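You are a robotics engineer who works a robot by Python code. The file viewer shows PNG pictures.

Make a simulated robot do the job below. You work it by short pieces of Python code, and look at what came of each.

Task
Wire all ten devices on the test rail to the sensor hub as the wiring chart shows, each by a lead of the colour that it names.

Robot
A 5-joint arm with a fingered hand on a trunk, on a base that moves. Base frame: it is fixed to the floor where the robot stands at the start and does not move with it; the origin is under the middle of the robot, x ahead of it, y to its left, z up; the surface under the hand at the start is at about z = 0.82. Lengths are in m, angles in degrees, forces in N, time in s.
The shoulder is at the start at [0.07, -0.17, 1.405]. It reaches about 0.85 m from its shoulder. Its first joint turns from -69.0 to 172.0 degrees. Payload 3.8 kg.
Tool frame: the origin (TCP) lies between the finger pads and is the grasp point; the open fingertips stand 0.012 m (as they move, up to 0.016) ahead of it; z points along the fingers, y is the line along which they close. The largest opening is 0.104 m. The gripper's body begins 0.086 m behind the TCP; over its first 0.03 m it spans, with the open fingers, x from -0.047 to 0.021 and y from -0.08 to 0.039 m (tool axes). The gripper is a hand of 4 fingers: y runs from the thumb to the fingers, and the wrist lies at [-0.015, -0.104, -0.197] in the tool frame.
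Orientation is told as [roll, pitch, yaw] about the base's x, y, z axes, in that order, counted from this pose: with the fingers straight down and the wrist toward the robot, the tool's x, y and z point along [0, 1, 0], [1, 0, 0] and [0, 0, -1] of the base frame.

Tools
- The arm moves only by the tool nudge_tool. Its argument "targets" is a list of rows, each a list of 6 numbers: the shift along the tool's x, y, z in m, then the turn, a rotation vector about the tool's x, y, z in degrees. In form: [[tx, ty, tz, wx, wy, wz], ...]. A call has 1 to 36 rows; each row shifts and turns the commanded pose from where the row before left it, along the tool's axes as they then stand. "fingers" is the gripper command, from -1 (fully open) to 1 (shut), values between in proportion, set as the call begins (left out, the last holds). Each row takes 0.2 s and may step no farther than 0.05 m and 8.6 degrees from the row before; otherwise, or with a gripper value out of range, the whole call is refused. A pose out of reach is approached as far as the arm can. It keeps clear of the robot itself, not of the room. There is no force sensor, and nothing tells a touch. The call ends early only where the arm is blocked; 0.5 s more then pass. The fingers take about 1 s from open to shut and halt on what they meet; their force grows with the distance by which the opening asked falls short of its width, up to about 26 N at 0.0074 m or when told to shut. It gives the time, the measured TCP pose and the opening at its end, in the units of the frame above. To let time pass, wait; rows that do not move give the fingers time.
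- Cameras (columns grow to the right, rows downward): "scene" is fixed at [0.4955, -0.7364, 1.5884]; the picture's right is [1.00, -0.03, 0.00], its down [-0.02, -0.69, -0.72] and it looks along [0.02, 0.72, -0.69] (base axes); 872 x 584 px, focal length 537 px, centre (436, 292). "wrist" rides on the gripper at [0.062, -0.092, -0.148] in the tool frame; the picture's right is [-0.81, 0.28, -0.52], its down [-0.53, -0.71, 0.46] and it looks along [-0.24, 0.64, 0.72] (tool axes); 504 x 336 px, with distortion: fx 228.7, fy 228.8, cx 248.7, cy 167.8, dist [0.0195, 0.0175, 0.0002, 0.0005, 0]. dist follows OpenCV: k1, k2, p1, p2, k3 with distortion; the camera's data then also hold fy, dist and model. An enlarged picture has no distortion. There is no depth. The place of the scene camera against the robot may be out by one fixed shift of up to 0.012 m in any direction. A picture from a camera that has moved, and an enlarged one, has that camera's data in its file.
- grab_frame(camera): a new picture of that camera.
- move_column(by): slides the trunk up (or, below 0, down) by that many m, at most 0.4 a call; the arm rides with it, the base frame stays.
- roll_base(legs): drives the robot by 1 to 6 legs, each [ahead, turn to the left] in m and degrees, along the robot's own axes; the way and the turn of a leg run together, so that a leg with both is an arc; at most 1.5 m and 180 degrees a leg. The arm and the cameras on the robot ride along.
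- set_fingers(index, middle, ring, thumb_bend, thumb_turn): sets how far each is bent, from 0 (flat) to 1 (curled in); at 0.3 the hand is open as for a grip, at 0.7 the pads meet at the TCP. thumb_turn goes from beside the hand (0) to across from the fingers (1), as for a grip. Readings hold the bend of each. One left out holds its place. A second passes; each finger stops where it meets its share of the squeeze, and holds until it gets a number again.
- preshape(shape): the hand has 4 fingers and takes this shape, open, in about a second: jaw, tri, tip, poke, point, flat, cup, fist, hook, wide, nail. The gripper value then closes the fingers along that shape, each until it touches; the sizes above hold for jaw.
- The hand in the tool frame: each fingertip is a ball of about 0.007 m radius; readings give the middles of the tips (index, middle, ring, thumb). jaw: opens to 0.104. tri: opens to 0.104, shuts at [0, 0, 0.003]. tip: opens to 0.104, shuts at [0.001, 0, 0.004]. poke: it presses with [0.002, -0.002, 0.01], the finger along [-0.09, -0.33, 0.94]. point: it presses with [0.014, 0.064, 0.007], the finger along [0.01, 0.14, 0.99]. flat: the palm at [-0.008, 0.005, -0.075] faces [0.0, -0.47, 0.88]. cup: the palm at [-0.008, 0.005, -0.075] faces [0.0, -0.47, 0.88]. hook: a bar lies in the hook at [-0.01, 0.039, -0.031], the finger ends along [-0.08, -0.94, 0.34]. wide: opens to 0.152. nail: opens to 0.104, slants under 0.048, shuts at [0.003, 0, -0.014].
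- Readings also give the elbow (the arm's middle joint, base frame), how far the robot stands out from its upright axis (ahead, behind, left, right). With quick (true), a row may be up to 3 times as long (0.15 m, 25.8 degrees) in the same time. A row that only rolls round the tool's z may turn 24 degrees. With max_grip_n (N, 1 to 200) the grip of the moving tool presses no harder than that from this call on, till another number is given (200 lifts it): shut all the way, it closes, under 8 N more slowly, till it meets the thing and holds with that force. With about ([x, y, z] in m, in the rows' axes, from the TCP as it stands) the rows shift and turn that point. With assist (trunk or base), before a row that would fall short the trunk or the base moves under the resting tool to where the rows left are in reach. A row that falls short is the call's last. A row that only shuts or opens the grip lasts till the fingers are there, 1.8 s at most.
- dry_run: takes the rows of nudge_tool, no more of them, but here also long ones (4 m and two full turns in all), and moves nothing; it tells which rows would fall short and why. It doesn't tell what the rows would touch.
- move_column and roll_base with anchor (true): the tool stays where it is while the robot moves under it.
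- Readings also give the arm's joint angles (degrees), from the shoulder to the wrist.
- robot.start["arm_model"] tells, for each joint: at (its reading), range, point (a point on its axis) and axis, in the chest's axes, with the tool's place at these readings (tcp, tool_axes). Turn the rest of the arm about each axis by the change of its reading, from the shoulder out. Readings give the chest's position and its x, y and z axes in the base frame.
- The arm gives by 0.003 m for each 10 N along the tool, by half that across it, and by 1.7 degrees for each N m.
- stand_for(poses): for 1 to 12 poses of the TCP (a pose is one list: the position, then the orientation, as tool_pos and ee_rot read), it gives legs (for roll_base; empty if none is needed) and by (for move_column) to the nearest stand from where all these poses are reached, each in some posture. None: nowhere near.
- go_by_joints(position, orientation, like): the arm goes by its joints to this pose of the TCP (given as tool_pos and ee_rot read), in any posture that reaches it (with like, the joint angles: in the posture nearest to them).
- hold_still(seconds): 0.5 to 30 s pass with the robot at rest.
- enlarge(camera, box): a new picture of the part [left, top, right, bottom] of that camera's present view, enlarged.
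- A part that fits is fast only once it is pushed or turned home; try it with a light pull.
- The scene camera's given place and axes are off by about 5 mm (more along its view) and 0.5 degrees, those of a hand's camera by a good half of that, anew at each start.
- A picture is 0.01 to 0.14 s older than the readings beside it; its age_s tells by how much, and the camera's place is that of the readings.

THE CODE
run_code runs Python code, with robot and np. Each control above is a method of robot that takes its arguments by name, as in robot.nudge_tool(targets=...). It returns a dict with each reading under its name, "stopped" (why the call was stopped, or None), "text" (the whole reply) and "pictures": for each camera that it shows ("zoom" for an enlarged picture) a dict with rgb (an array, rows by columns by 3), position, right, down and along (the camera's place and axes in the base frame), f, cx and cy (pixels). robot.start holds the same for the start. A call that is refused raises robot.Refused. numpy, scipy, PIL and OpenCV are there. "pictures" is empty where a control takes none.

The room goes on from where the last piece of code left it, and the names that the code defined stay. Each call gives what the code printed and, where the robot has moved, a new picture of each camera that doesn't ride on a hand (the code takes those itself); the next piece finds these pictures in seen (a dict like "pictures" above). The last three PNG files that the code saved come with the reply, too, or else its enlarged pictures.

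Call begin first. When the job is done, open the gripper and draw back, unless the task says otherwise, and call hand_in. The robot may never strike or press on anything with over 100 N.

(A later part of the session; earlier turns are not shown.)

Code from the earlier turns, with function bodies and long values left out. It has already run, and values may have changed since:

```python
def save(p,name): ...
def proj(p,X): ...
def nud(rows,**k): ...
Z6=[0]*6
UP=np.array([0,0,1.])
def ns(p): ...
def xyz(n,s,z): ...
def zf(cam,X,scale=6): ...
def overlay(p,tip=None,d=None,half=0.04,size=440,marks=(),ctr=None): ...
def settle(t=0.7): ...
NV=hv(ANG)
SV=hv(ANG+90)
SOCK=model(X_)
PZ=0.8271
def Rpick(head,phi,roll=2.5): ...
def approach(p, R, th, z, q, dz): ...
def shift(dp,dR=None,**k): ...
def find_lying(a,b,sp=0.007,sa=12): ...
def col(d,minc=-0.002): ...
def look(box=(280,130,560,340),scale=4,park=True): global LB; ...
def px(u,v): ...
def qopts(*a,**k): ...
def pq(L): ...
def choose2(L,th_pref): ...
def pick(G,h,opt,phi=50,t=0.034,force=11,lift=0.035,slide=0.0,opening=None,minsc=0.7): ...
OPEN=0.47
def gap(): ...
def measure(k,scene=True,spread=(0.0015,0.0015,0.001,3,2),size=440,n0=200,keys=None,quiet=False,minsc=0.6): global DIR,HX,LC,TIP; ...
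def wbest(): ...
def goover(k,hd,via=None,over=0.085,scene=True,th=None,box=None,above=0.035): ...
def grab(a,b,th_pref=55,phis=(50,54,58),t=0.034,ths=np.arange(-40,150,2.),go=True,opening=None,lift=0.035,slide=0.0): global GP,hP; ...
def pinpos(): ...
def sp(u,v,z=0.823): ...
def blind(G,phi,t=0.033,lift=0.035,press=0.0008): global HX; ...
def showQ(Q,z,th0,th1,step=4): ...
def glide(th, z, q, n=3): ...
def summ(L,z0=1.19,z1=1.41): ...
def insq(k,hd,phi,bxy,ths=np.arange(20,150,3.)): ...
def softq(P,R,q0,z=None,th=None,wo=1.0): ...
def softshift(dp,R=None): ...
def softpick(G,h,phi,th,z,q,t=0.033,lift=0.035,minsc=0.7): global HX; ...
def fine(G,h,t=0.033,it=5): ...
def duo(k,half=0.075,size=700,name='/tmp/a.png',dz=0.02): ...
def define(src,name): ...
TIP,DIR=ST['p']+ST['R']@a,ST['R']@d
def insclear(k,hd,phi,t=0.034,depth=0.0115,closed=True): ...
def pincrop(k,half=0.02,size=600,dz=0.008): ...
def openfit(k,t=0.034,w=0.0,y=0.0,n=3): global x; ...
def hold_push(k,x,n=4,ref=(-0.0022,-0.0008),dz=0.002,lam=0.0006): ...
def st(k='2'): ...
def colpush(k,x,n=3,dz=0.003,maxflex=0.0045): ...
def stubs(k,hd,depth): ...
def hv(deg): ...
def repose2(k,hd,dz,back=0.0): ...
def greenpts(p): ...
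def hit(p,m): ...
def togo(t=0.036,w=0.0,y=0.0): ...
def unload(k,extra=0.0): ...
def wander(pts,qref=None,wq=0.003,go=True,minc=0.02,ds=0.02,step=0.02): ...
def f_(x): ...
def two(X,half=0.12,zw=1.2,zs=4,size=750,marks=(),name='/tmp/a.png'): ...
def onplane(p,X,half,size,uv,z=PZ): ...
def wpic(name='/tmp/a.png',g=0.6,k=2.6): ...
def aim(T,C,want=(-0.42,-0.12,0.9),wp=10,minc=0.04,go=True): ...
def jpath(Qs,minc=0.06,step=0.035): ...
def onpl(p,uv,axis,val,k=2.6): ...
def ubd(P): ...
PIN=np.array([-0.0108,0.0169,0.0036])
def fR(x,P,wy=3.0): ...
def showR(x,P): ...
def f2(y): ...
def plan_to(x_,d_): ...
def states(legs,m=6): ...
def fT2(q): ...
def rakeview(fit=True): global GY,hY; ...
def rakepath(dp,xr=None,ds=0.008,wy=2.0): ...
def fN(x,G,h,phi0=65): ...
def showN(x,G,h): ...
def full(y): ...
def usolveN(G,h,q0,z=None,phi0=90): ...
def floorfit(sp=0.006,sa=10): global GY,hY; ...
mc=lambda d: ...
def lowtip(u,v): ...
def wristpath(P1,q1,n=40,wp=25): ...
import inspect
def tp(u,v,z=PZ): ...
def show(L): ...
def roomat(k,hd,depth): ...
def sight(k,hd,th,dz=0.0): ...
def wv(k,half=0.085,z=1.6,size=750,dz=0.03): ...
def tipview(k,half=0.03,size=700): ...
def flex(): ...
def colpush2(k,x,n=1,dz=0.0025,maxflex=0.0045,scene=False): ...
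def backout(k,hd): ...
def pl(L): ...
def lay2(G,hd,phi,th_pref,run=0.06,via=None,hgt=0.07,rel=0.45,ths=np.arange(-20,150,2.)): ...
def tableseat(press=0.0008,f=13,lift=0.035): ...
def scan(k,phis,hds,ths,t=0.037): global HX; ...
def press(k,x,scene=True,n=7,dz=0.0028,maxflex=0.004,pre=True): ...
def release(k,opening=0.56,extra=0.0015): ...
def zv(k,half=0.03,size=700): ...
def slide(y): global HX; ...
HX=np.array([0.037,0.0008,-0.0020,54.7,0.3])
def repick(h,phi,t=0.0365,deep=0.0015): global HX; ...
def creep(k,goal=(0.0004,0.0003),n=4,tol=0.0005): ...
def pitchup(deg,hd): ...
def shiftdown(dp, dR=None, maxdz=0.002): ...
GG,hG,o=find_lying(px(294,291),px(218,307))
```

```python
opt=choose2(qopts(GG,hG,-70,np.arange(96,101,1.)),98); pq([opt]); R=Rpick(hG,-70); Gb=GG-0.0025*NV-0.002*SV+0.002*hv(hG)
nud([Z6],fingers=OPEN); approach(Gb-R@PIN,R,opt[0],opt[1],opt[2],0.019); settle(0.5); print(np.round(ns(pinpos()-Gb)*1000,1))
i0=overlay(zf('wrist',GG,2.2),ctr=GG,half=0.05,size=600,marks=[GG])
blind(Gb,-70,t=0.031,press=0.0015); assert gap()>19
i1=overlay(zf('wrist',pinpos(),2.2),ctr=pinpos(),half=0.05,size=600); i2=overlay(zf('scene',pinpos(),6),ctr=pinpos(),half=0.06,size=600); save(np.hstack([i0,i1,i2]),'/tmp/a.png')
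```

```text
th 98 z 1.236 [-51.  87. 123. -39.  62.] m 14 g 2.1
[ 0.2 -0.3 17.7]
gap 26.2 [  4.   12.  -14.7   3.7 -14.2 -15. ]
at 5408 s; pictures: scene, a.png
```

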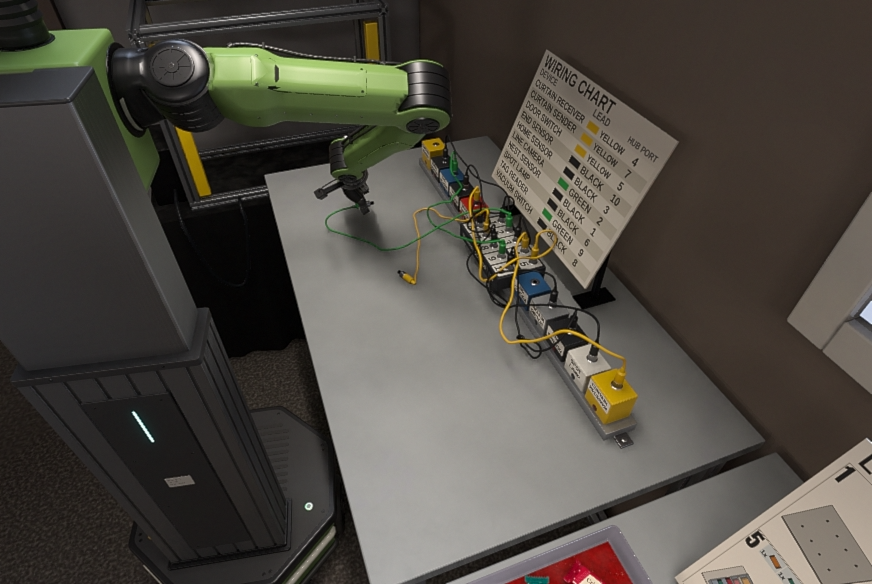

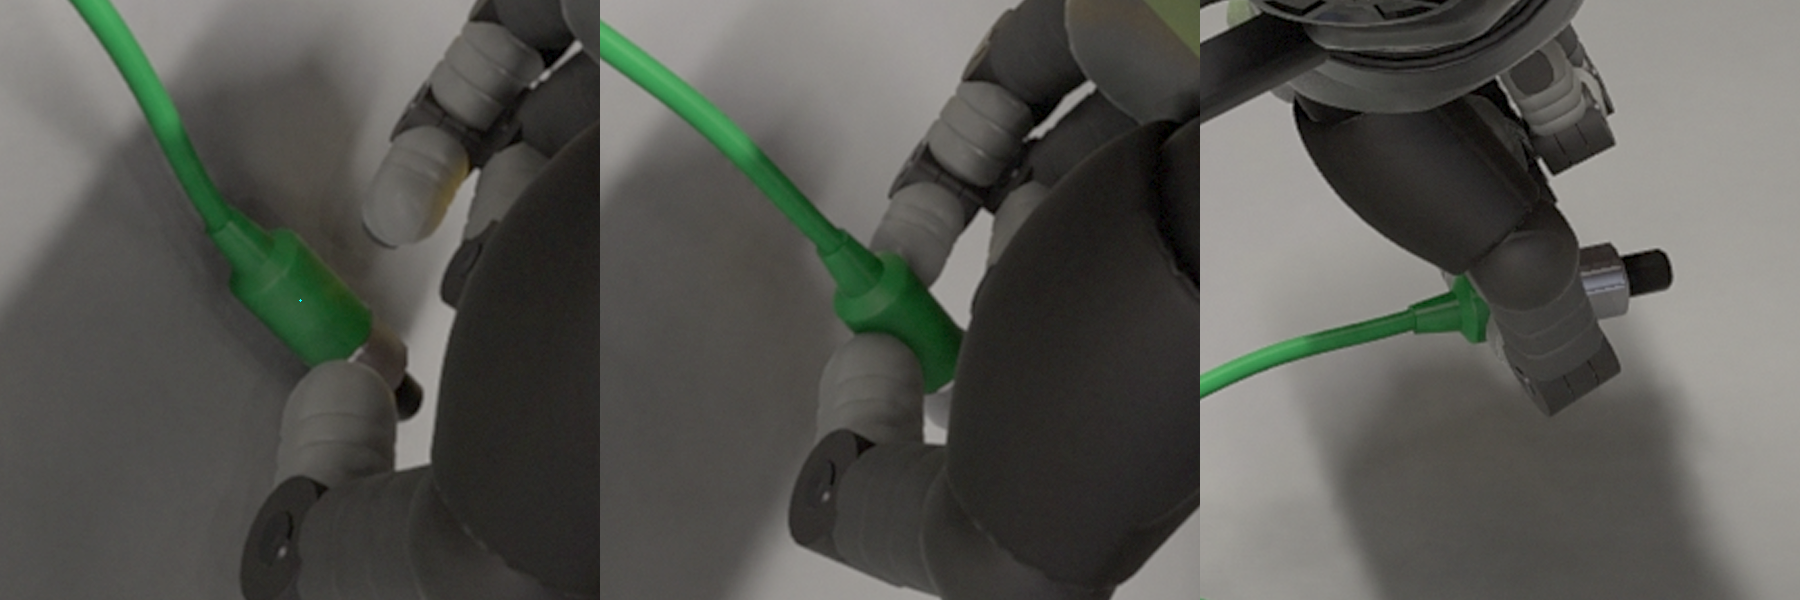

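```python
nud([Z6],fingers=1,max_grip_n=12); G_=xyz(0.49,0.355,PZ); pq(qopts(G_,102,-70,np.arange(104,126,3.)))
lay2(G_,102,-70,114,run=0.05,hgt=0.05); look((290,130,530,310),5)
```

```text
th 110 z 1.174 [-55. 106.  72.  52.  27.] m 10 g 2.0
  th 113 z 1.194 [-57. 102.  70.  52.  25.] m 9 g 2.2
  th 116 z 1.211 [-58.  98.  67.  52.  23.] m 7 g 2.4
  th 119 z 1.226 [-59.  94.  65.  53.  22.] m 6 g 2.6
  th 122 z 1.240 [-60.  90.  63.  54.  20.] m 6 g 2.7
  th 125 z 1.251 [-60.  86.  60.  55.  19.] m 5 g 2.8
  th 116 z 1.211 [-58.  98.  67.  52.  23.] m 7 g 2.4
 transit: zc 1.290 turns 3 clear 0.043 far 0.00 n 0.43..0.50 s 0.21..0.36 z 0.87..0.89
 att [ 1.2 -1.8 -1. ] [-57.  97.  68.  52.  23.]
 gap 24.9
at 5440 s; pictures: scene, a.png
```

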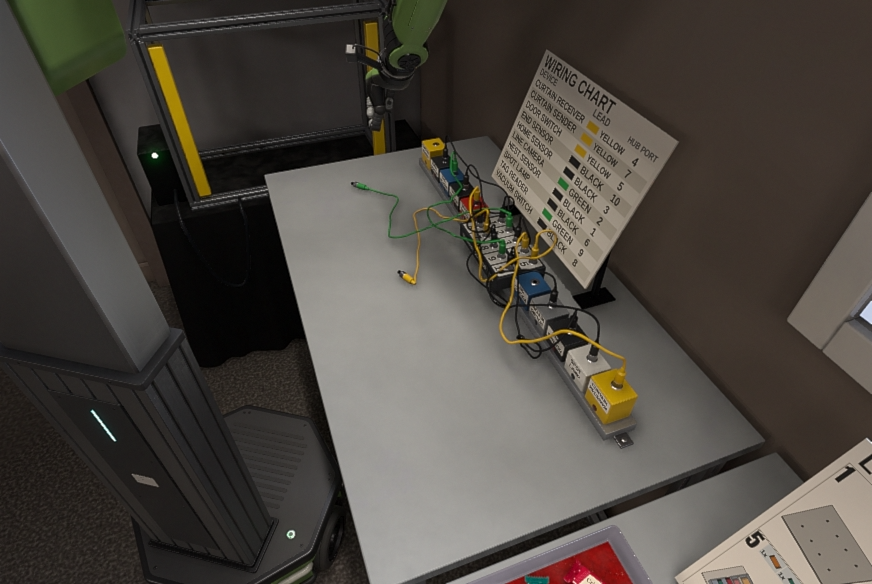

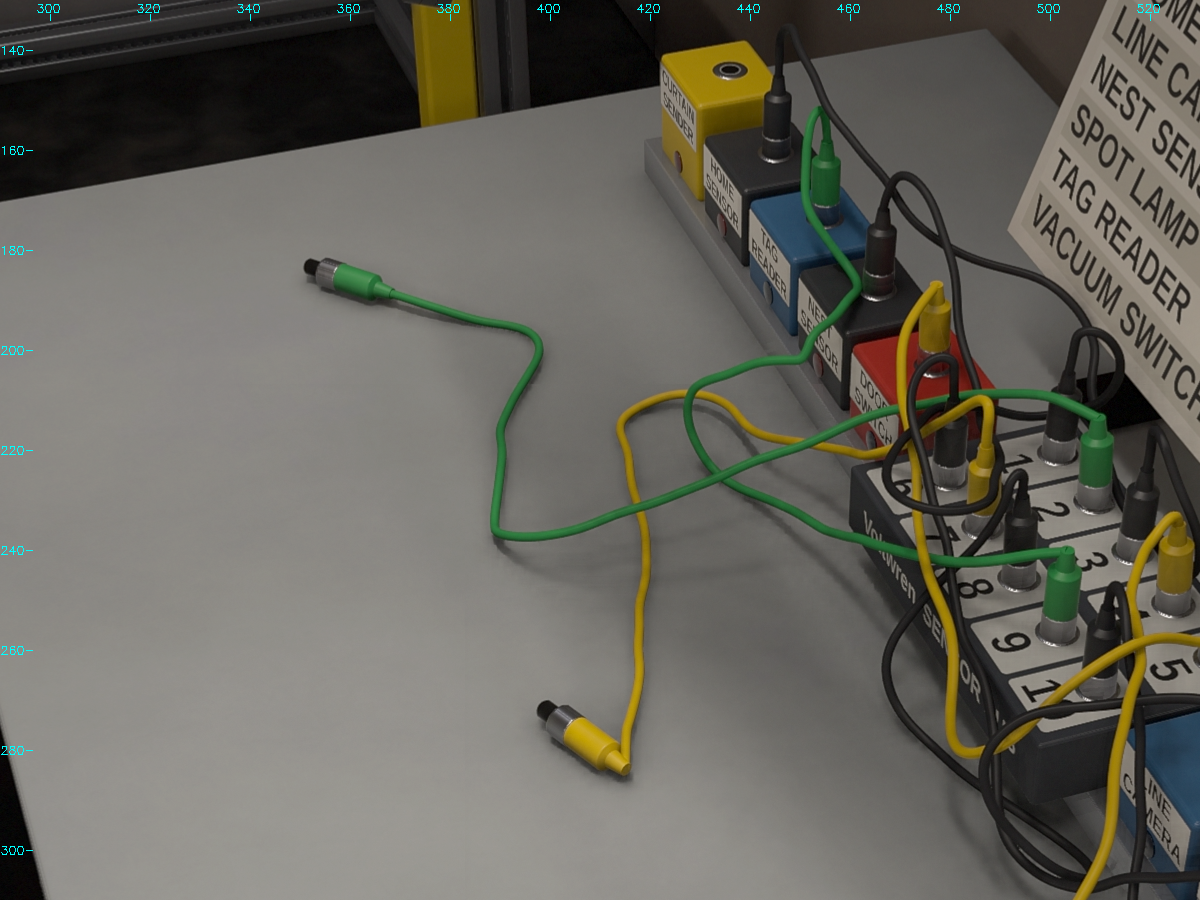

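```python
s_=inspect.getsource(pick).replace("press=0.001,","press=0.002,"); define(s_,'pick2')
o=grab(px(305,264),px(396,294),104,phis=(55,57,60),t=0.0355,ths=np.arange(60,135,1.))
scan('LC',(56,64,72),(-16,-8,0,8,16),np.arange(44,80,4.),t=0.0355)
```

```text
plug [0.4685 0.3372 0.8271] head 148.7 [2.0]
phi 55
  th 105 z 1.216 [-42.  81. 102. -18. 138.] m 23 g 1.9
 pick offset [  0.4  -1.3 -17. ] head 148.2 [1.29]
 pick offset [ 0.3  0.6 -6.4] head 148.7 [1.51]
HX [36.1  3.8  0.4 61.8 -3.2] [1.64] open 0.0083 [  2.9  10.7 -13.2   2.5 -14.2 -15.2]
w 1.0 gap 24.9
  hold [36.   1.9 -1.2 58.8 -1.2] [1.6] w 0.4 gap 23.7 [  3.    9.5 -12.7   2.5 -14.2 -15.2]
-16 56 52:z1.20,g1.2,c6,m38,r20
-16 64 
-16 72 
-8 56 52:z1.21,g1.3,c9,m39,r15 56:z1.28,g1.2,c9,m40,r3 60:z1.36,g1.2,c9,m43,r-6
-8 64 56:z1.35,g0.9,c7,m49,r-19
-8 72 
0 56 52:z1.21,g1.4,c13,m38,r12 56:z1.27,g1.5,c13,m38,r3 60:z1.33,g1.6,c13,m39,r-3 64:z1.38,g1.7,c13,m41,r-8
0 64 52:z1.23,g1.2,c12,m43,r-3 56:z1.31,g1.3,c12,m44,r-12 60:z1.37,g1.5,c12,m46,r-19
0 72 52:z1.27,g1.0,c12,m48,r-20 56:z1.35,g1.3,c12,m50,r-28 60:z1.41,g1.7,c12,m53,r-33
8 56 52:z1.20,g1.4,c7,m37,r11 56:z1.26,g1.6,c7,m36,r4 60:z1.31,g1.8,c7,m36,r-1 64:z1.35,g2.0,c7,m37,r-6 68:z1.39,g2.2,c7,m38,r-9
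8 64 52:z1.22,g1.4,c8,m41,r-1 56:z1.28,g1.5,c8,m41,r-9 60:z1.33,g1.7,c8,m42,r-14 64:z1.38,g2.0,c8,m43,r-18
8 72 52:z1.24,g1.3,c8,m46,r-15 56:z1.30,g1.5,c8,m46,r-22 60:z1.36,g1.8,c8,m48,r-27 64:z1.40,g2.2,c8,m48,r-30
16 56 52:z1.18,g1.4,c3,m37,r10 56:z1.24,g1.7,c3,m35,r4 60:z1.29,g1.9,c3,m34,r0 64:z1.33,g2.1,c3,m34,r-4 68:z1.36,g2.4,c3,m35,r-7 72:z1.39,g2.8,c3,m36,r-10 76:z1.41,g3.5,c3,m36,r-12
16 64 52:z1.19,g1.4,c3,m40,r0 56:z1.25,g1.7,c3,m39,r-6 60:z1.30,g1.9,c3,m39,r-11 64:z1.34,g2.1,c3,m39,r-15 68:z1.37,g2.5,c3,m41,r-18 72:z1.40,g3.3,c3,m38,r-20
16 72 52:z1.21,g1.4,c3,m44,r-11 56:z1.27,g1.6,c3,m43,r-17 60:z1.32,g1.9,c3,m44,r-22 64:z1.36,g2.3,c3,m45,r-25 68:z1.39,g3.0,c3,m40,r-28
at 5459 s; pictures: scene, a.png
```

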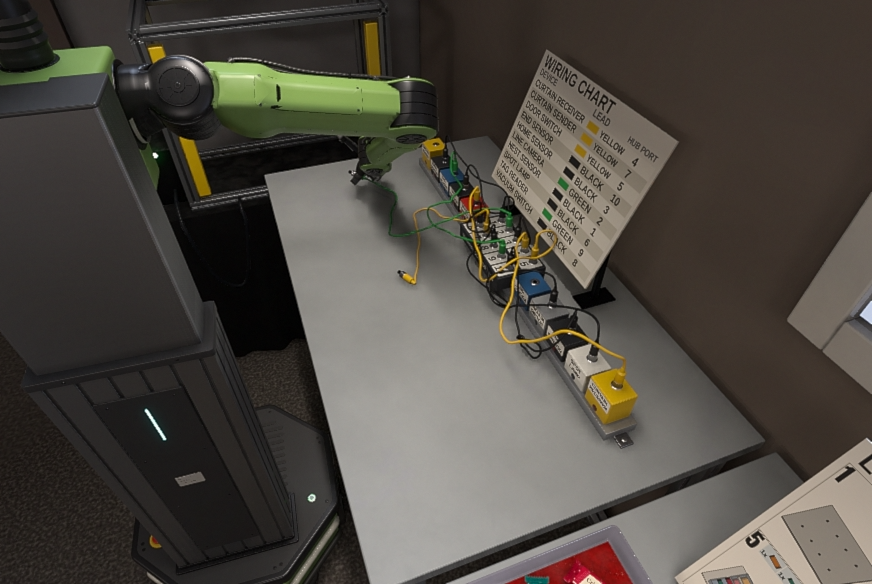

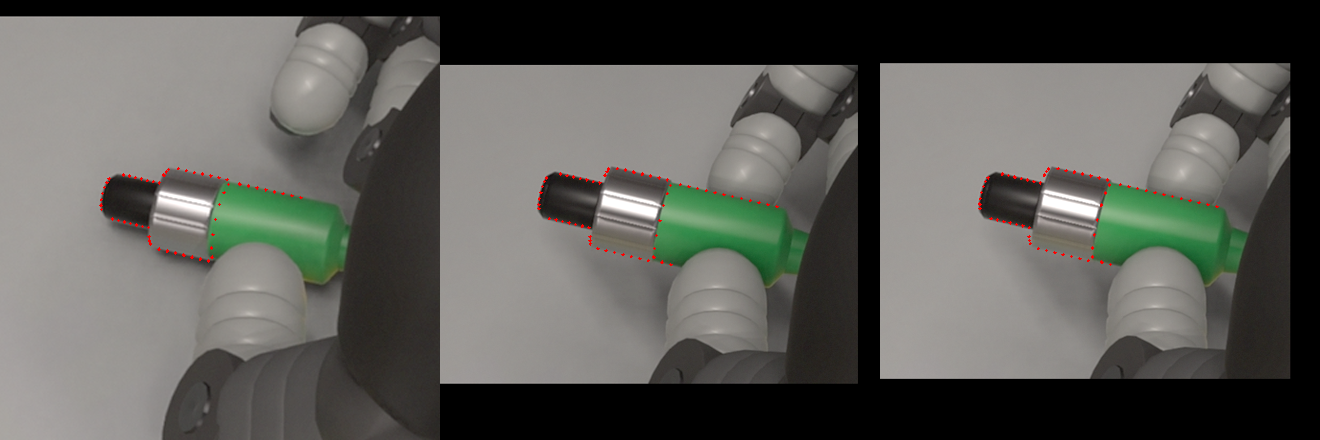

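```python
nud([Z6],fingers=1,max_grip_n=14); k='LC'
o=goover('LC',2,th=58,over=0.115,above=0.07,via=xyz(0.54,0.03,0),scene=False,box=(400,160,660,390)); wpic('/tmp/c.png'); print(flex())
```

```text
transit: zc 1.427 turns 4 clear 0.082 far 0.00 n 0.44..0.69 s -0.21..0.34 z 1.02..1.03
  loc [ 0.1  0.5 -0.1] [-0.4 -0.  -0.5] socks ['LC'] patches 3/3 rms 1.0 learnt 0
HX [35.7  2.5 -1.1 62.1 -1.6] [1.56] | tip-sock n,s,z [-1.2 -1.3 68.1] tilt [-3.2 -0.5] gap 23.7
w 0.9 gap 23.7 [  3.    9.5 -12.7   2.5 -14.2 -15.2]
0.00016963785206125303
at 5481 s; pictures: scene, b.png, a.png, c.png
```

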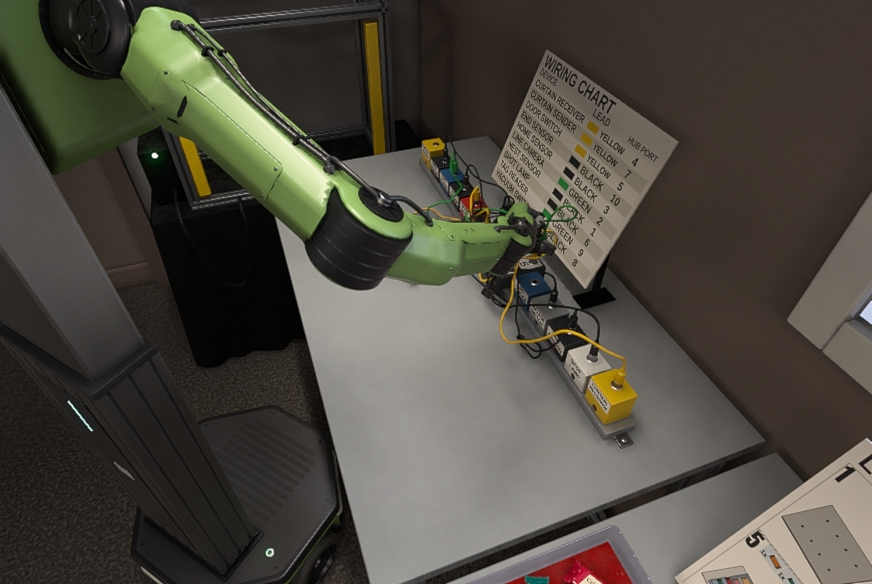

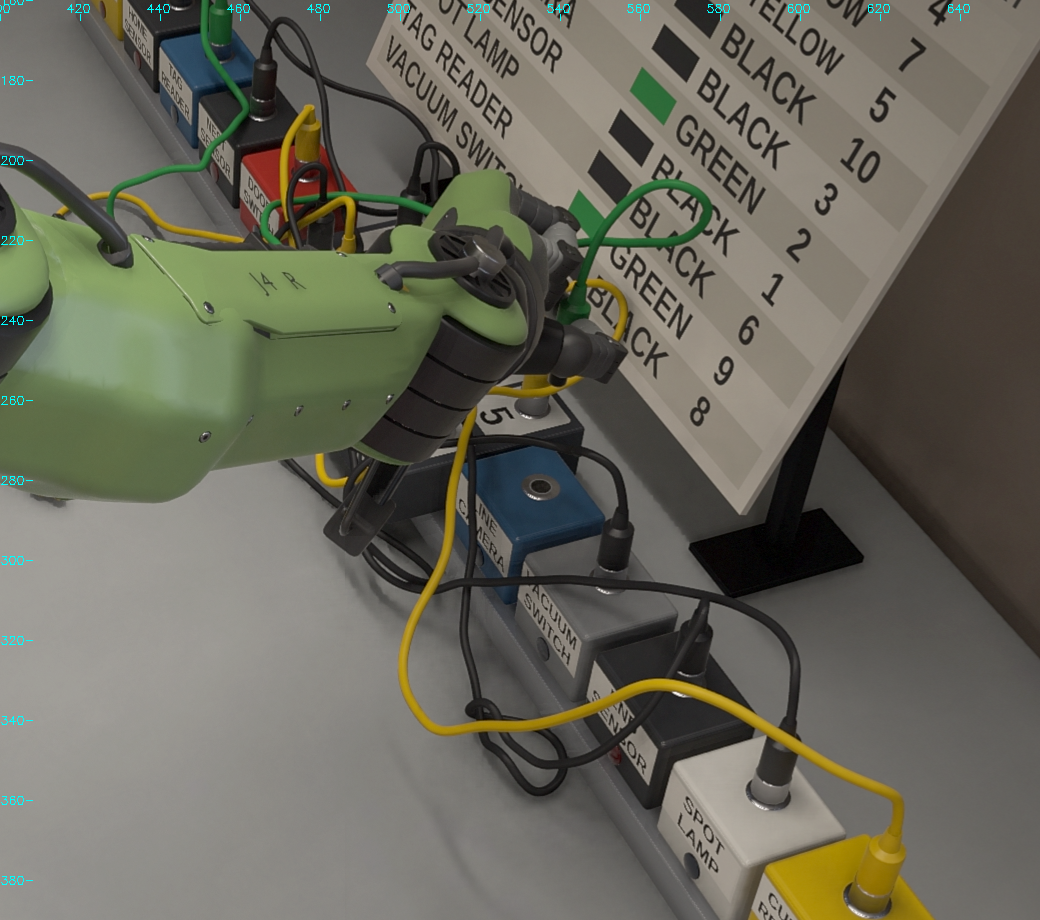

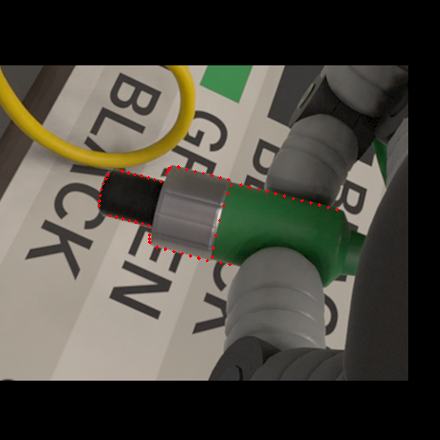

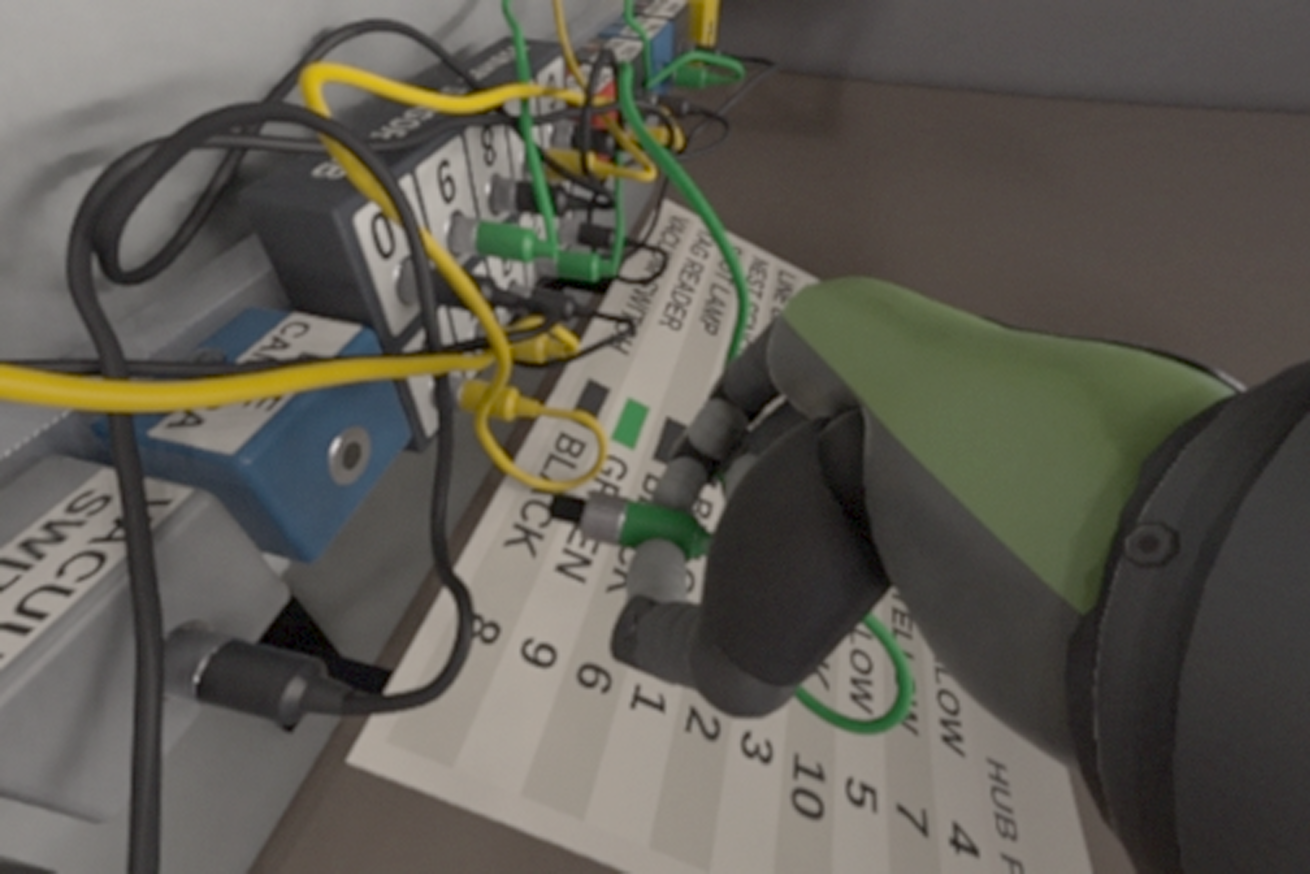

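```python
slide(-0.0019); mfix('LC'); shift(SOCK['LC']-NV*0.019-SV*0.004+UP*0.062-TIP); settle(0.5); col(-0.025); settle(0.5); mfix('LC'); i0=wv('LC',size=600)
col(-0.023); settle(0.5); mfix('LC'); print(flex(),gap()); i1=wv('LC',size=600); i2=overlay(zf('scene',SOCK['LC']+UP*0.03,6),ctr=SOCK['LC']+UP*0.03,half=0.06,size=600); save(np.hstack([i0,i1,i2]),'/tmp/a.png')
```

```text
slid [35.5  1.2 -1.9 62.1 -1.6]
  loc [ 0.1  0.5 -0.1] [-0.4 -0.  -0.5] socks ['LC'] patches 3/3 rms 1.0 learnt 0
   tip-sock [-2.4 -2.1 68.4] tilt [-3.2 -0.5]
  loc [-0.4  0.3  0.9] [0.2 0.1 0.3] socks [] patches 4/4 rms 0.8 learnt 0
   tip-sock [-20.2  -3.7  37.1] tilt [-3.2 -0.6]
  loc [0. 0. 0.] [0. 0. 0.] socks [] patches 0/0 rms 0.0 learnt 0
   tip-sock [-20.6  -3.6  15.6] tilt [-3.2 -0.5]
0.00022339928905388588 23.8
at 5486 s; pictures: scene, a.png
```

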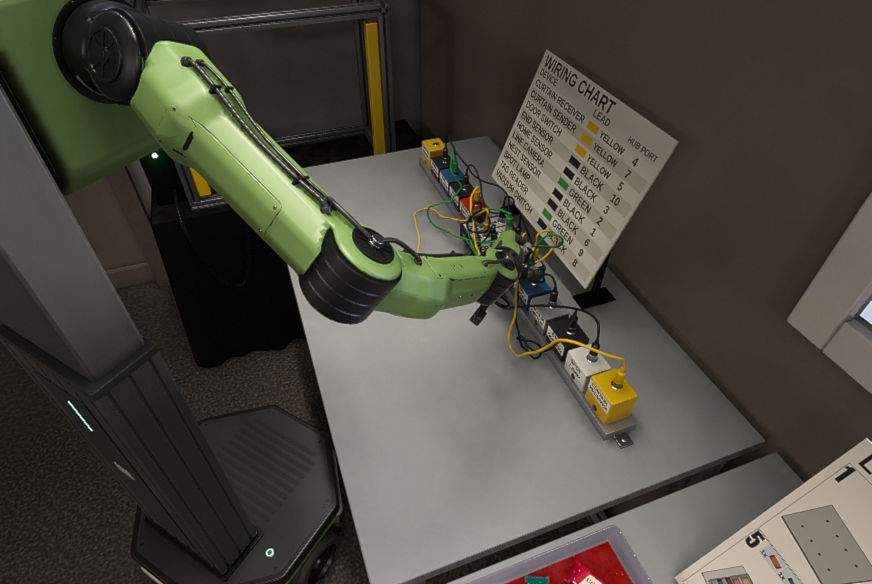

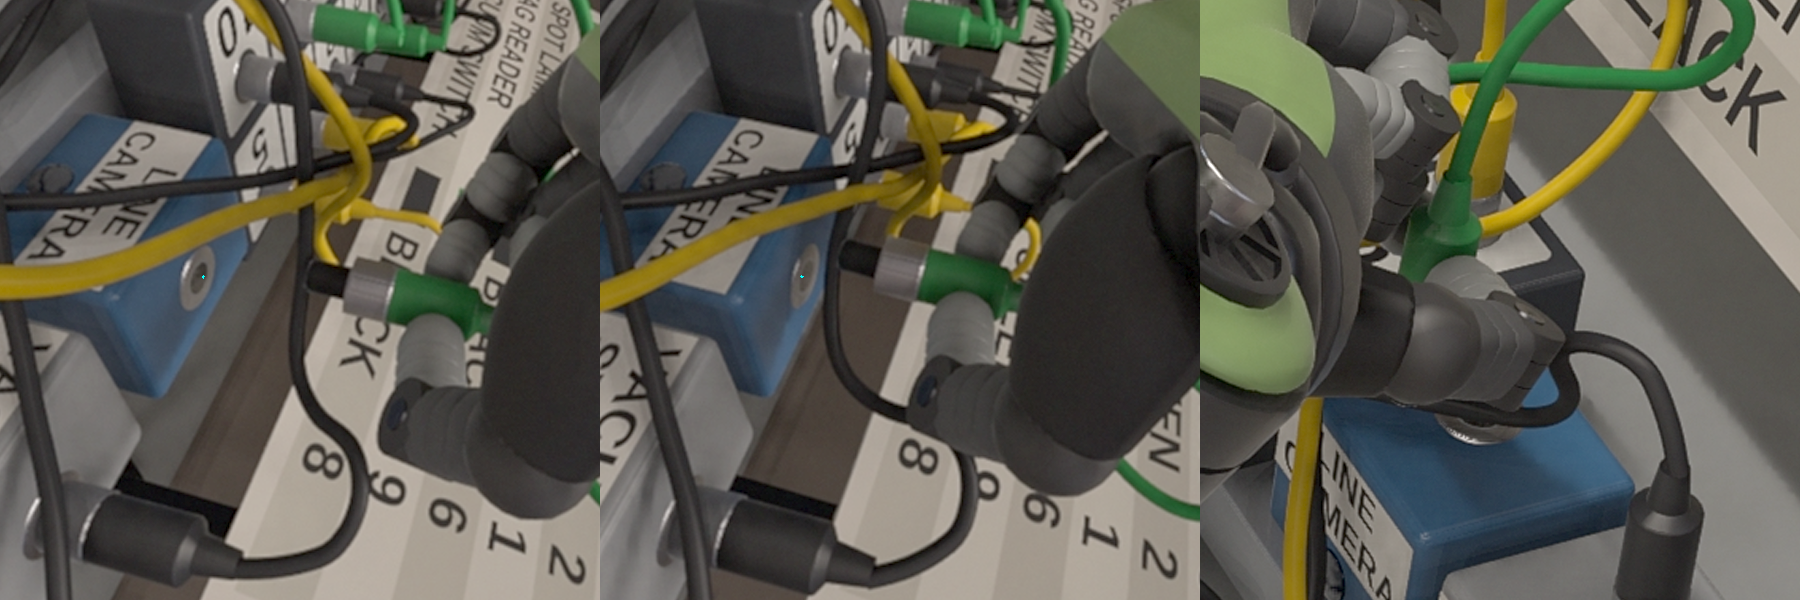

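```python
col(0.028); settle(0.5); o=measure('LC',scene=False,spread=(0.001,0.001,0.001,5,3),n0=400,minsc=0.3); shift(SOCK['LC']+NV*0.004+UP*0.042-TIP); settle(0.5); i0=wv('LC',size=600)
col(-0.024); settle(0.5); o=measure('LC',scene=False,spread=(0.001,0.001,0.001,4,3),n0=400,minsc=0.3); print(flex(),gap(),wbest()); i1=wv('LC',size=600); i2=overlay(zf('scene',SOCK['LC']+UP*0.03,6),ctr=SOCK['LC']+UP*0.03,half=0.06,size=600); save(np.hstack([i0,i1,i2]),'/tmp/a.png')
```

```text
loc [-0.4  0.3 -0.1] [-0.   0.3 -0.3] socks [] patches 4/4 rms 0.8 learnt 0
HX [36.3  4.4  0.7 63.7 -2.1] [1.63] | tip-sock n,s,z [-17.7  -1.5  41.1] tilt [-4.9 -1.2] gap 25.3
  loc [-0.1  0.7  0.4] [-0.5 -0.3  0.3] socks [] patches 3/3 rms 0.7 learnt 0
HX [36.   2.3 -0.7 62.6 -1.1] [1.26] | tip-sock n,s,z [ 1.8 -2.  18. ] tilt [-3.8 -0.2] gap 25.3
0.00011995207639601723 25.3 1.1
at 5491 s; pictures: scene, a.png
```

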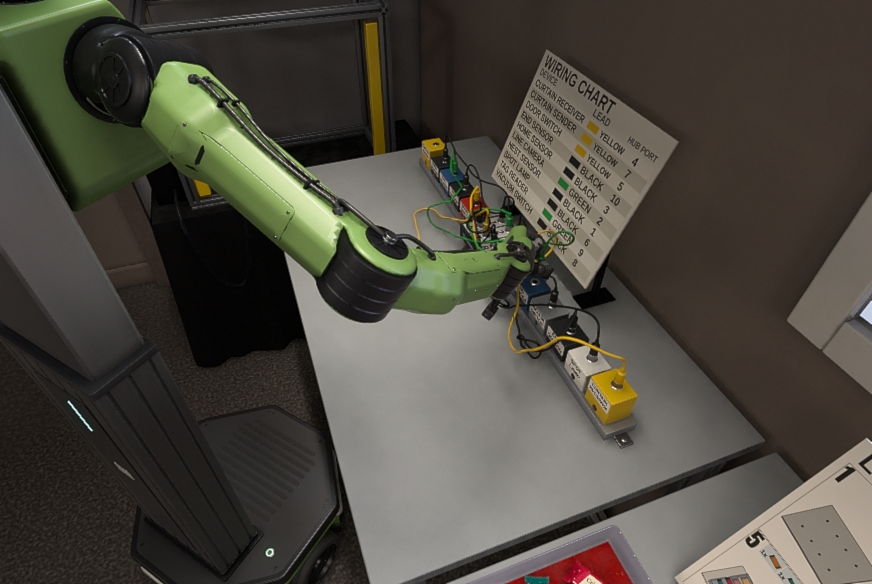

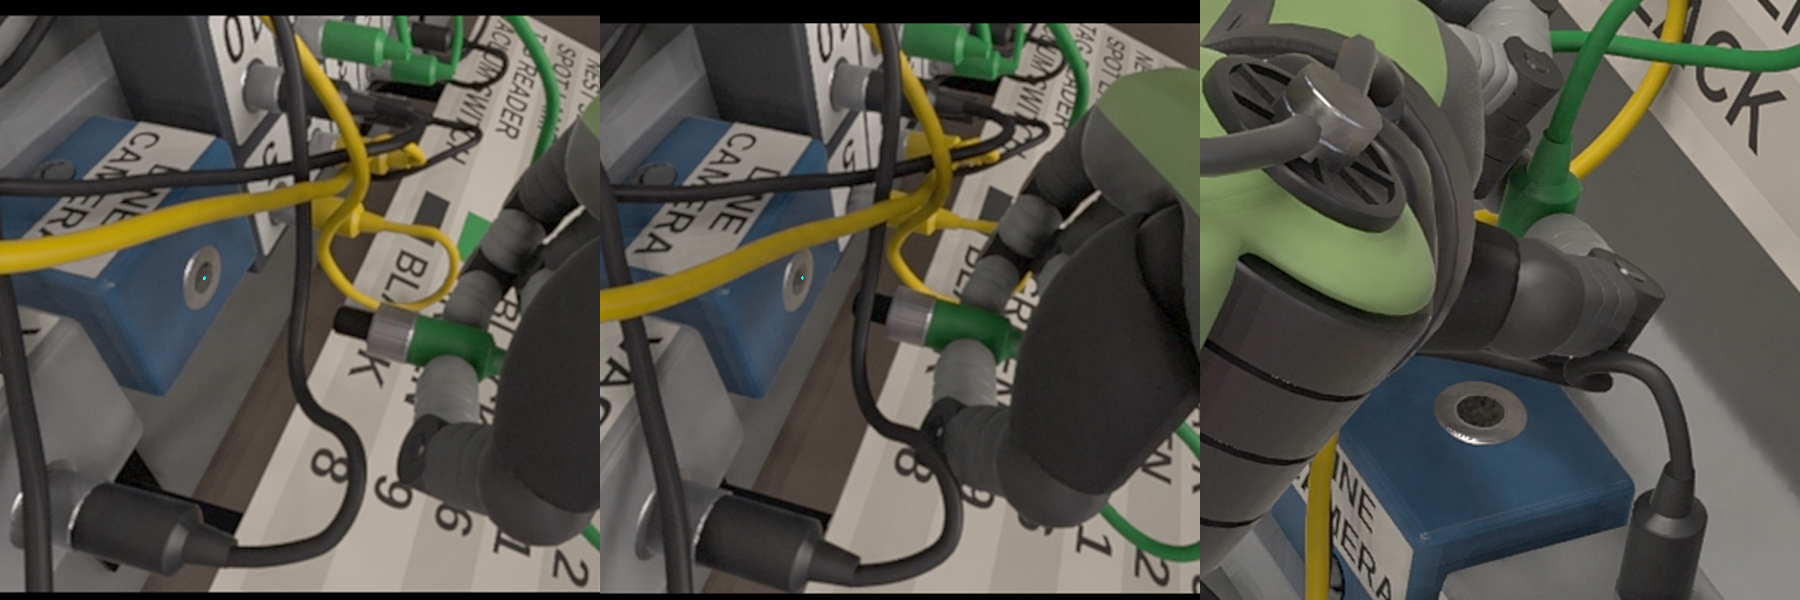

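```python
col(0.024); settle(0.5); mfix('LC'); shift(SOCK['LC']-SV*0.016+UP*0.042-TIP); settle(0.5)
col(-0.028); settle(0.5); mfix('LC'); print(flex(),gap()); i0=wv('LC',size=600); i1=overlay(zf('scene',SOCK['LC']+UP*0.03,6),ctr=SOCK['LC']+UP*0.03,half=0.06,size=600); save(np.hstack([i0,i1]),'/tmp/a.png')
```

```text
loc [0.2 0.6 0.2] [-0.3 -0.2 -0.3] socks [] patches 4/4 rms 0.9 learnt 0
   tip-sock [ 2.3 -1.9 41. ] tilt [-3.8 -0.1]
  loc [ 0.9 -0.5  0.6] [ 0.1 -0.6 -0.4] socks [] patches 2/2 rms 0.3 learnt 0
   tip-sock [ -0.7 -15.3  14.8] tilt [-3.9 -0.3]
0.0003159342965286444 22.1
at 5497 s; pictures: scene, a.png
```

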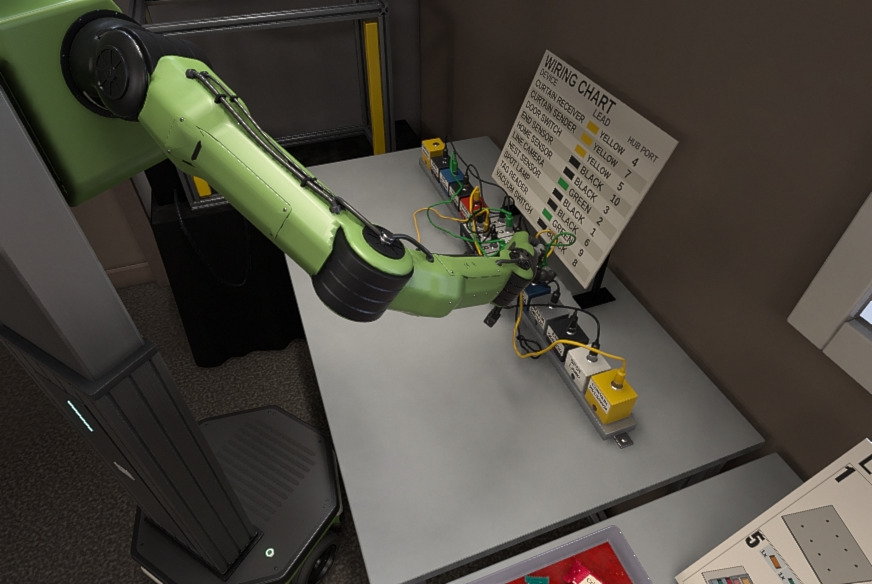

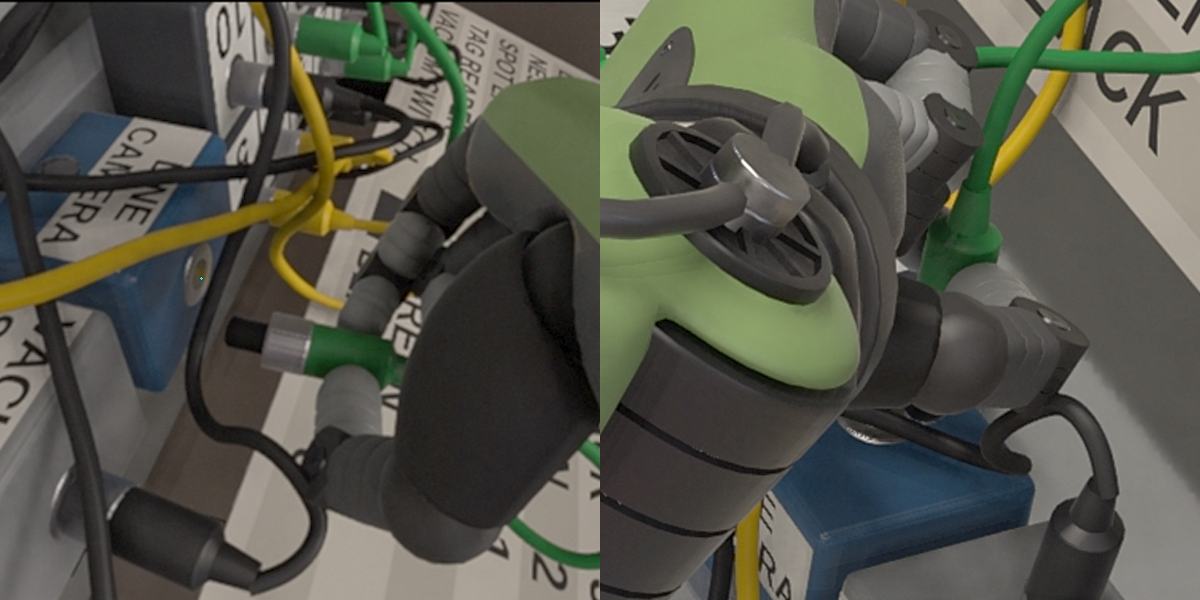

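```python
import inspect
mfix('LC')
a=wv('LC',half=0.07); b=tipview('LC',half=0.03,size=750)
save(np.hstack([a,b]),'/tmp/c.png')
u,v=proj(seen['scene'],SOCK['LC']); look((int(u)-90,int(v)-80,int(u)+70,int(v)+60),6,park=False)
print(gap(),wbest(),HX)
```

```text
loc [ 0.9 -0.5  0.6] [ 0.1 -0.6 -0.4] socks [] patches 2/2 rms 0.3 learnt 0
   tip-sock [ -0.7 -15.3  14.8] tilt [-3.9 -0.3]
22.1 1.2 [ 0.036   0.0023 -0.0007 62.5702 -1.1255]
at 5497 s; pictures: c.png, a.png
```

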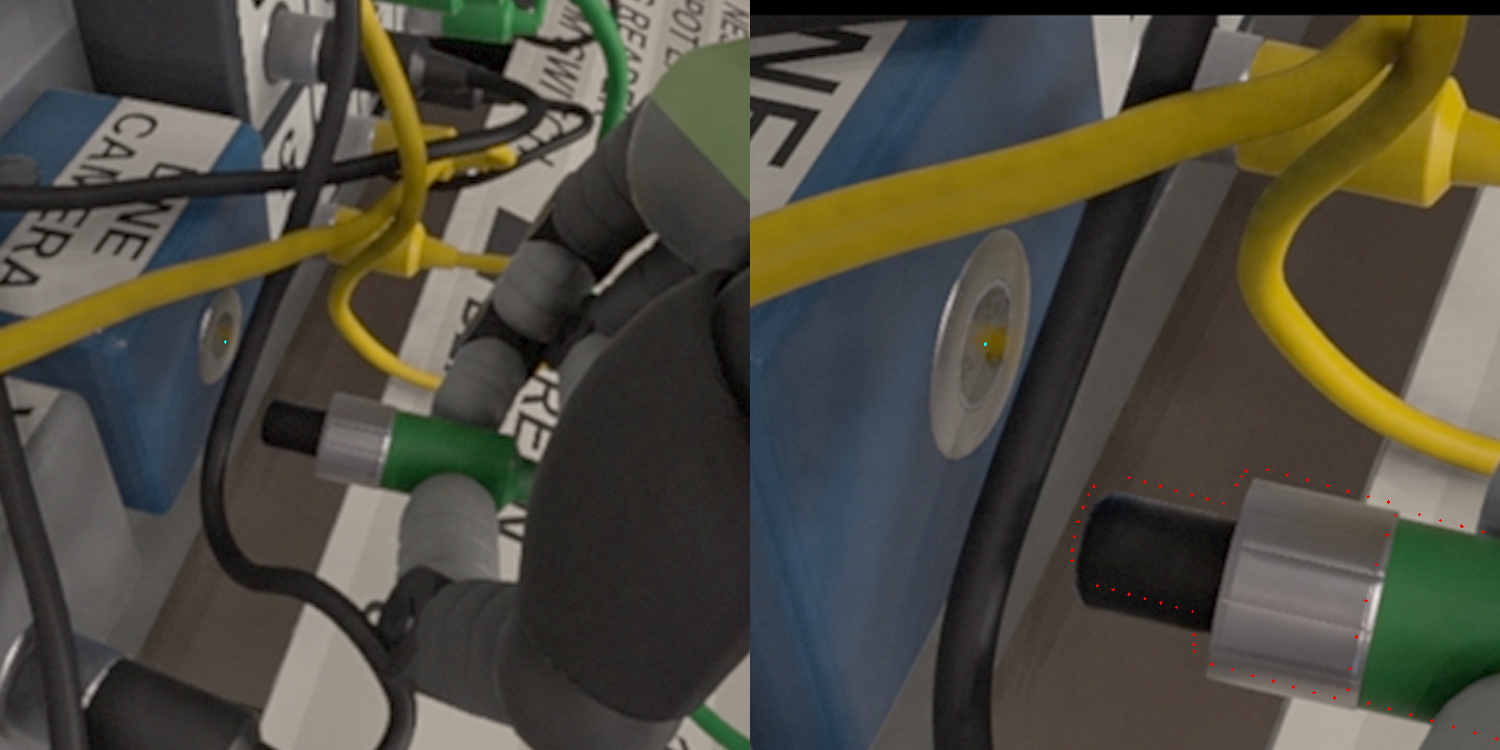

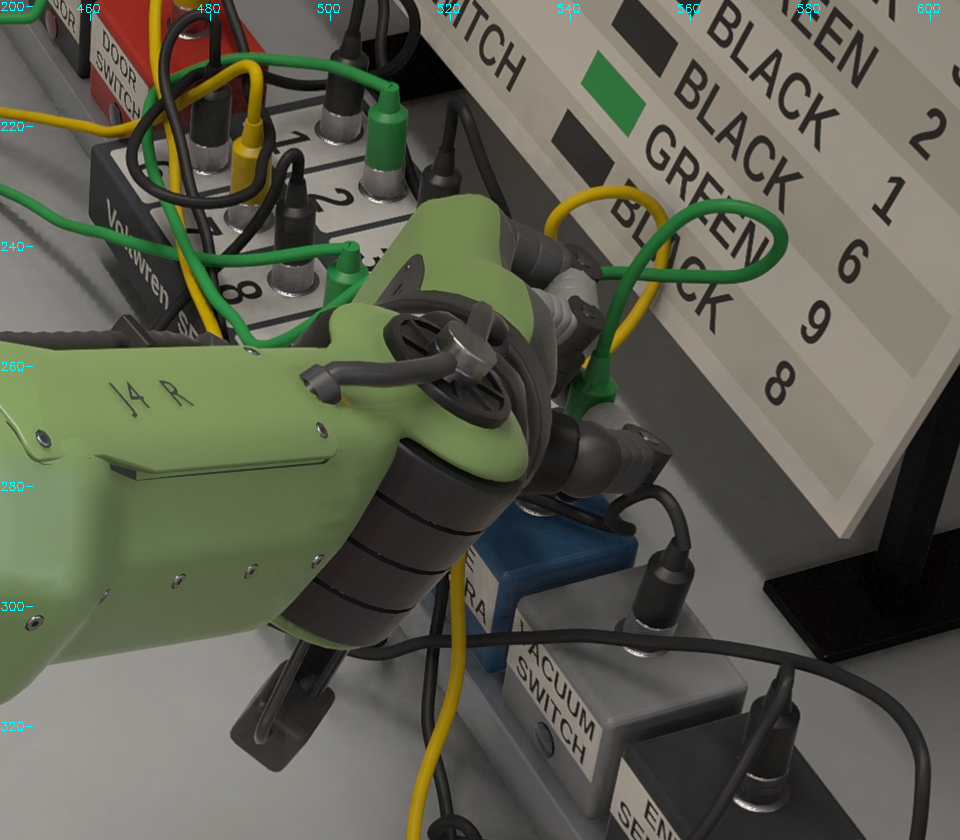

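```python
k='LC'
shift(SOCK[k]+NV*0.009+SV*0.009+UP*0.016-TIP); settle(0.5); mfix(k)
a=wv(k,half=0.06,size=600)
shift(SOCK[k]+NV*0.009+SV*0.009+UP*0.008-TIP); settle(0.5); mfix(k)
b=wv(k,half=0.06,size=600); c=tipview(k,size=600)
save(np.hstack([a,b,c]),'/tmp/c.png')
u,v=proj(seen['scene'],SOCK['LC']); look((int(u)-50,int(v)-50,int(u)+60,int(v)+40),8,park=False)
print(gap(),wbest(),flex())
```

```text
loc [ 0.  -0.   1.2] [ 0.8 -0.1  0.1] socks [] patches 2/2 rms 0.3 learnt 0
   tip-sock [ 8.9  8.  15.7] tilt [-3.6 -0.1]
  loc [0.2 0.6 0.5] [ 0.3 -0.2  0. ] socks [] patches 2/2 rms 0.2 learnt 0
   tip-sock [9.2 7.9 7.4] tilt [-3.8 -0.1]
24.4 0.1 0.0003302365235135702
at 5501 s; pictures: scene, c.png, a.png
```

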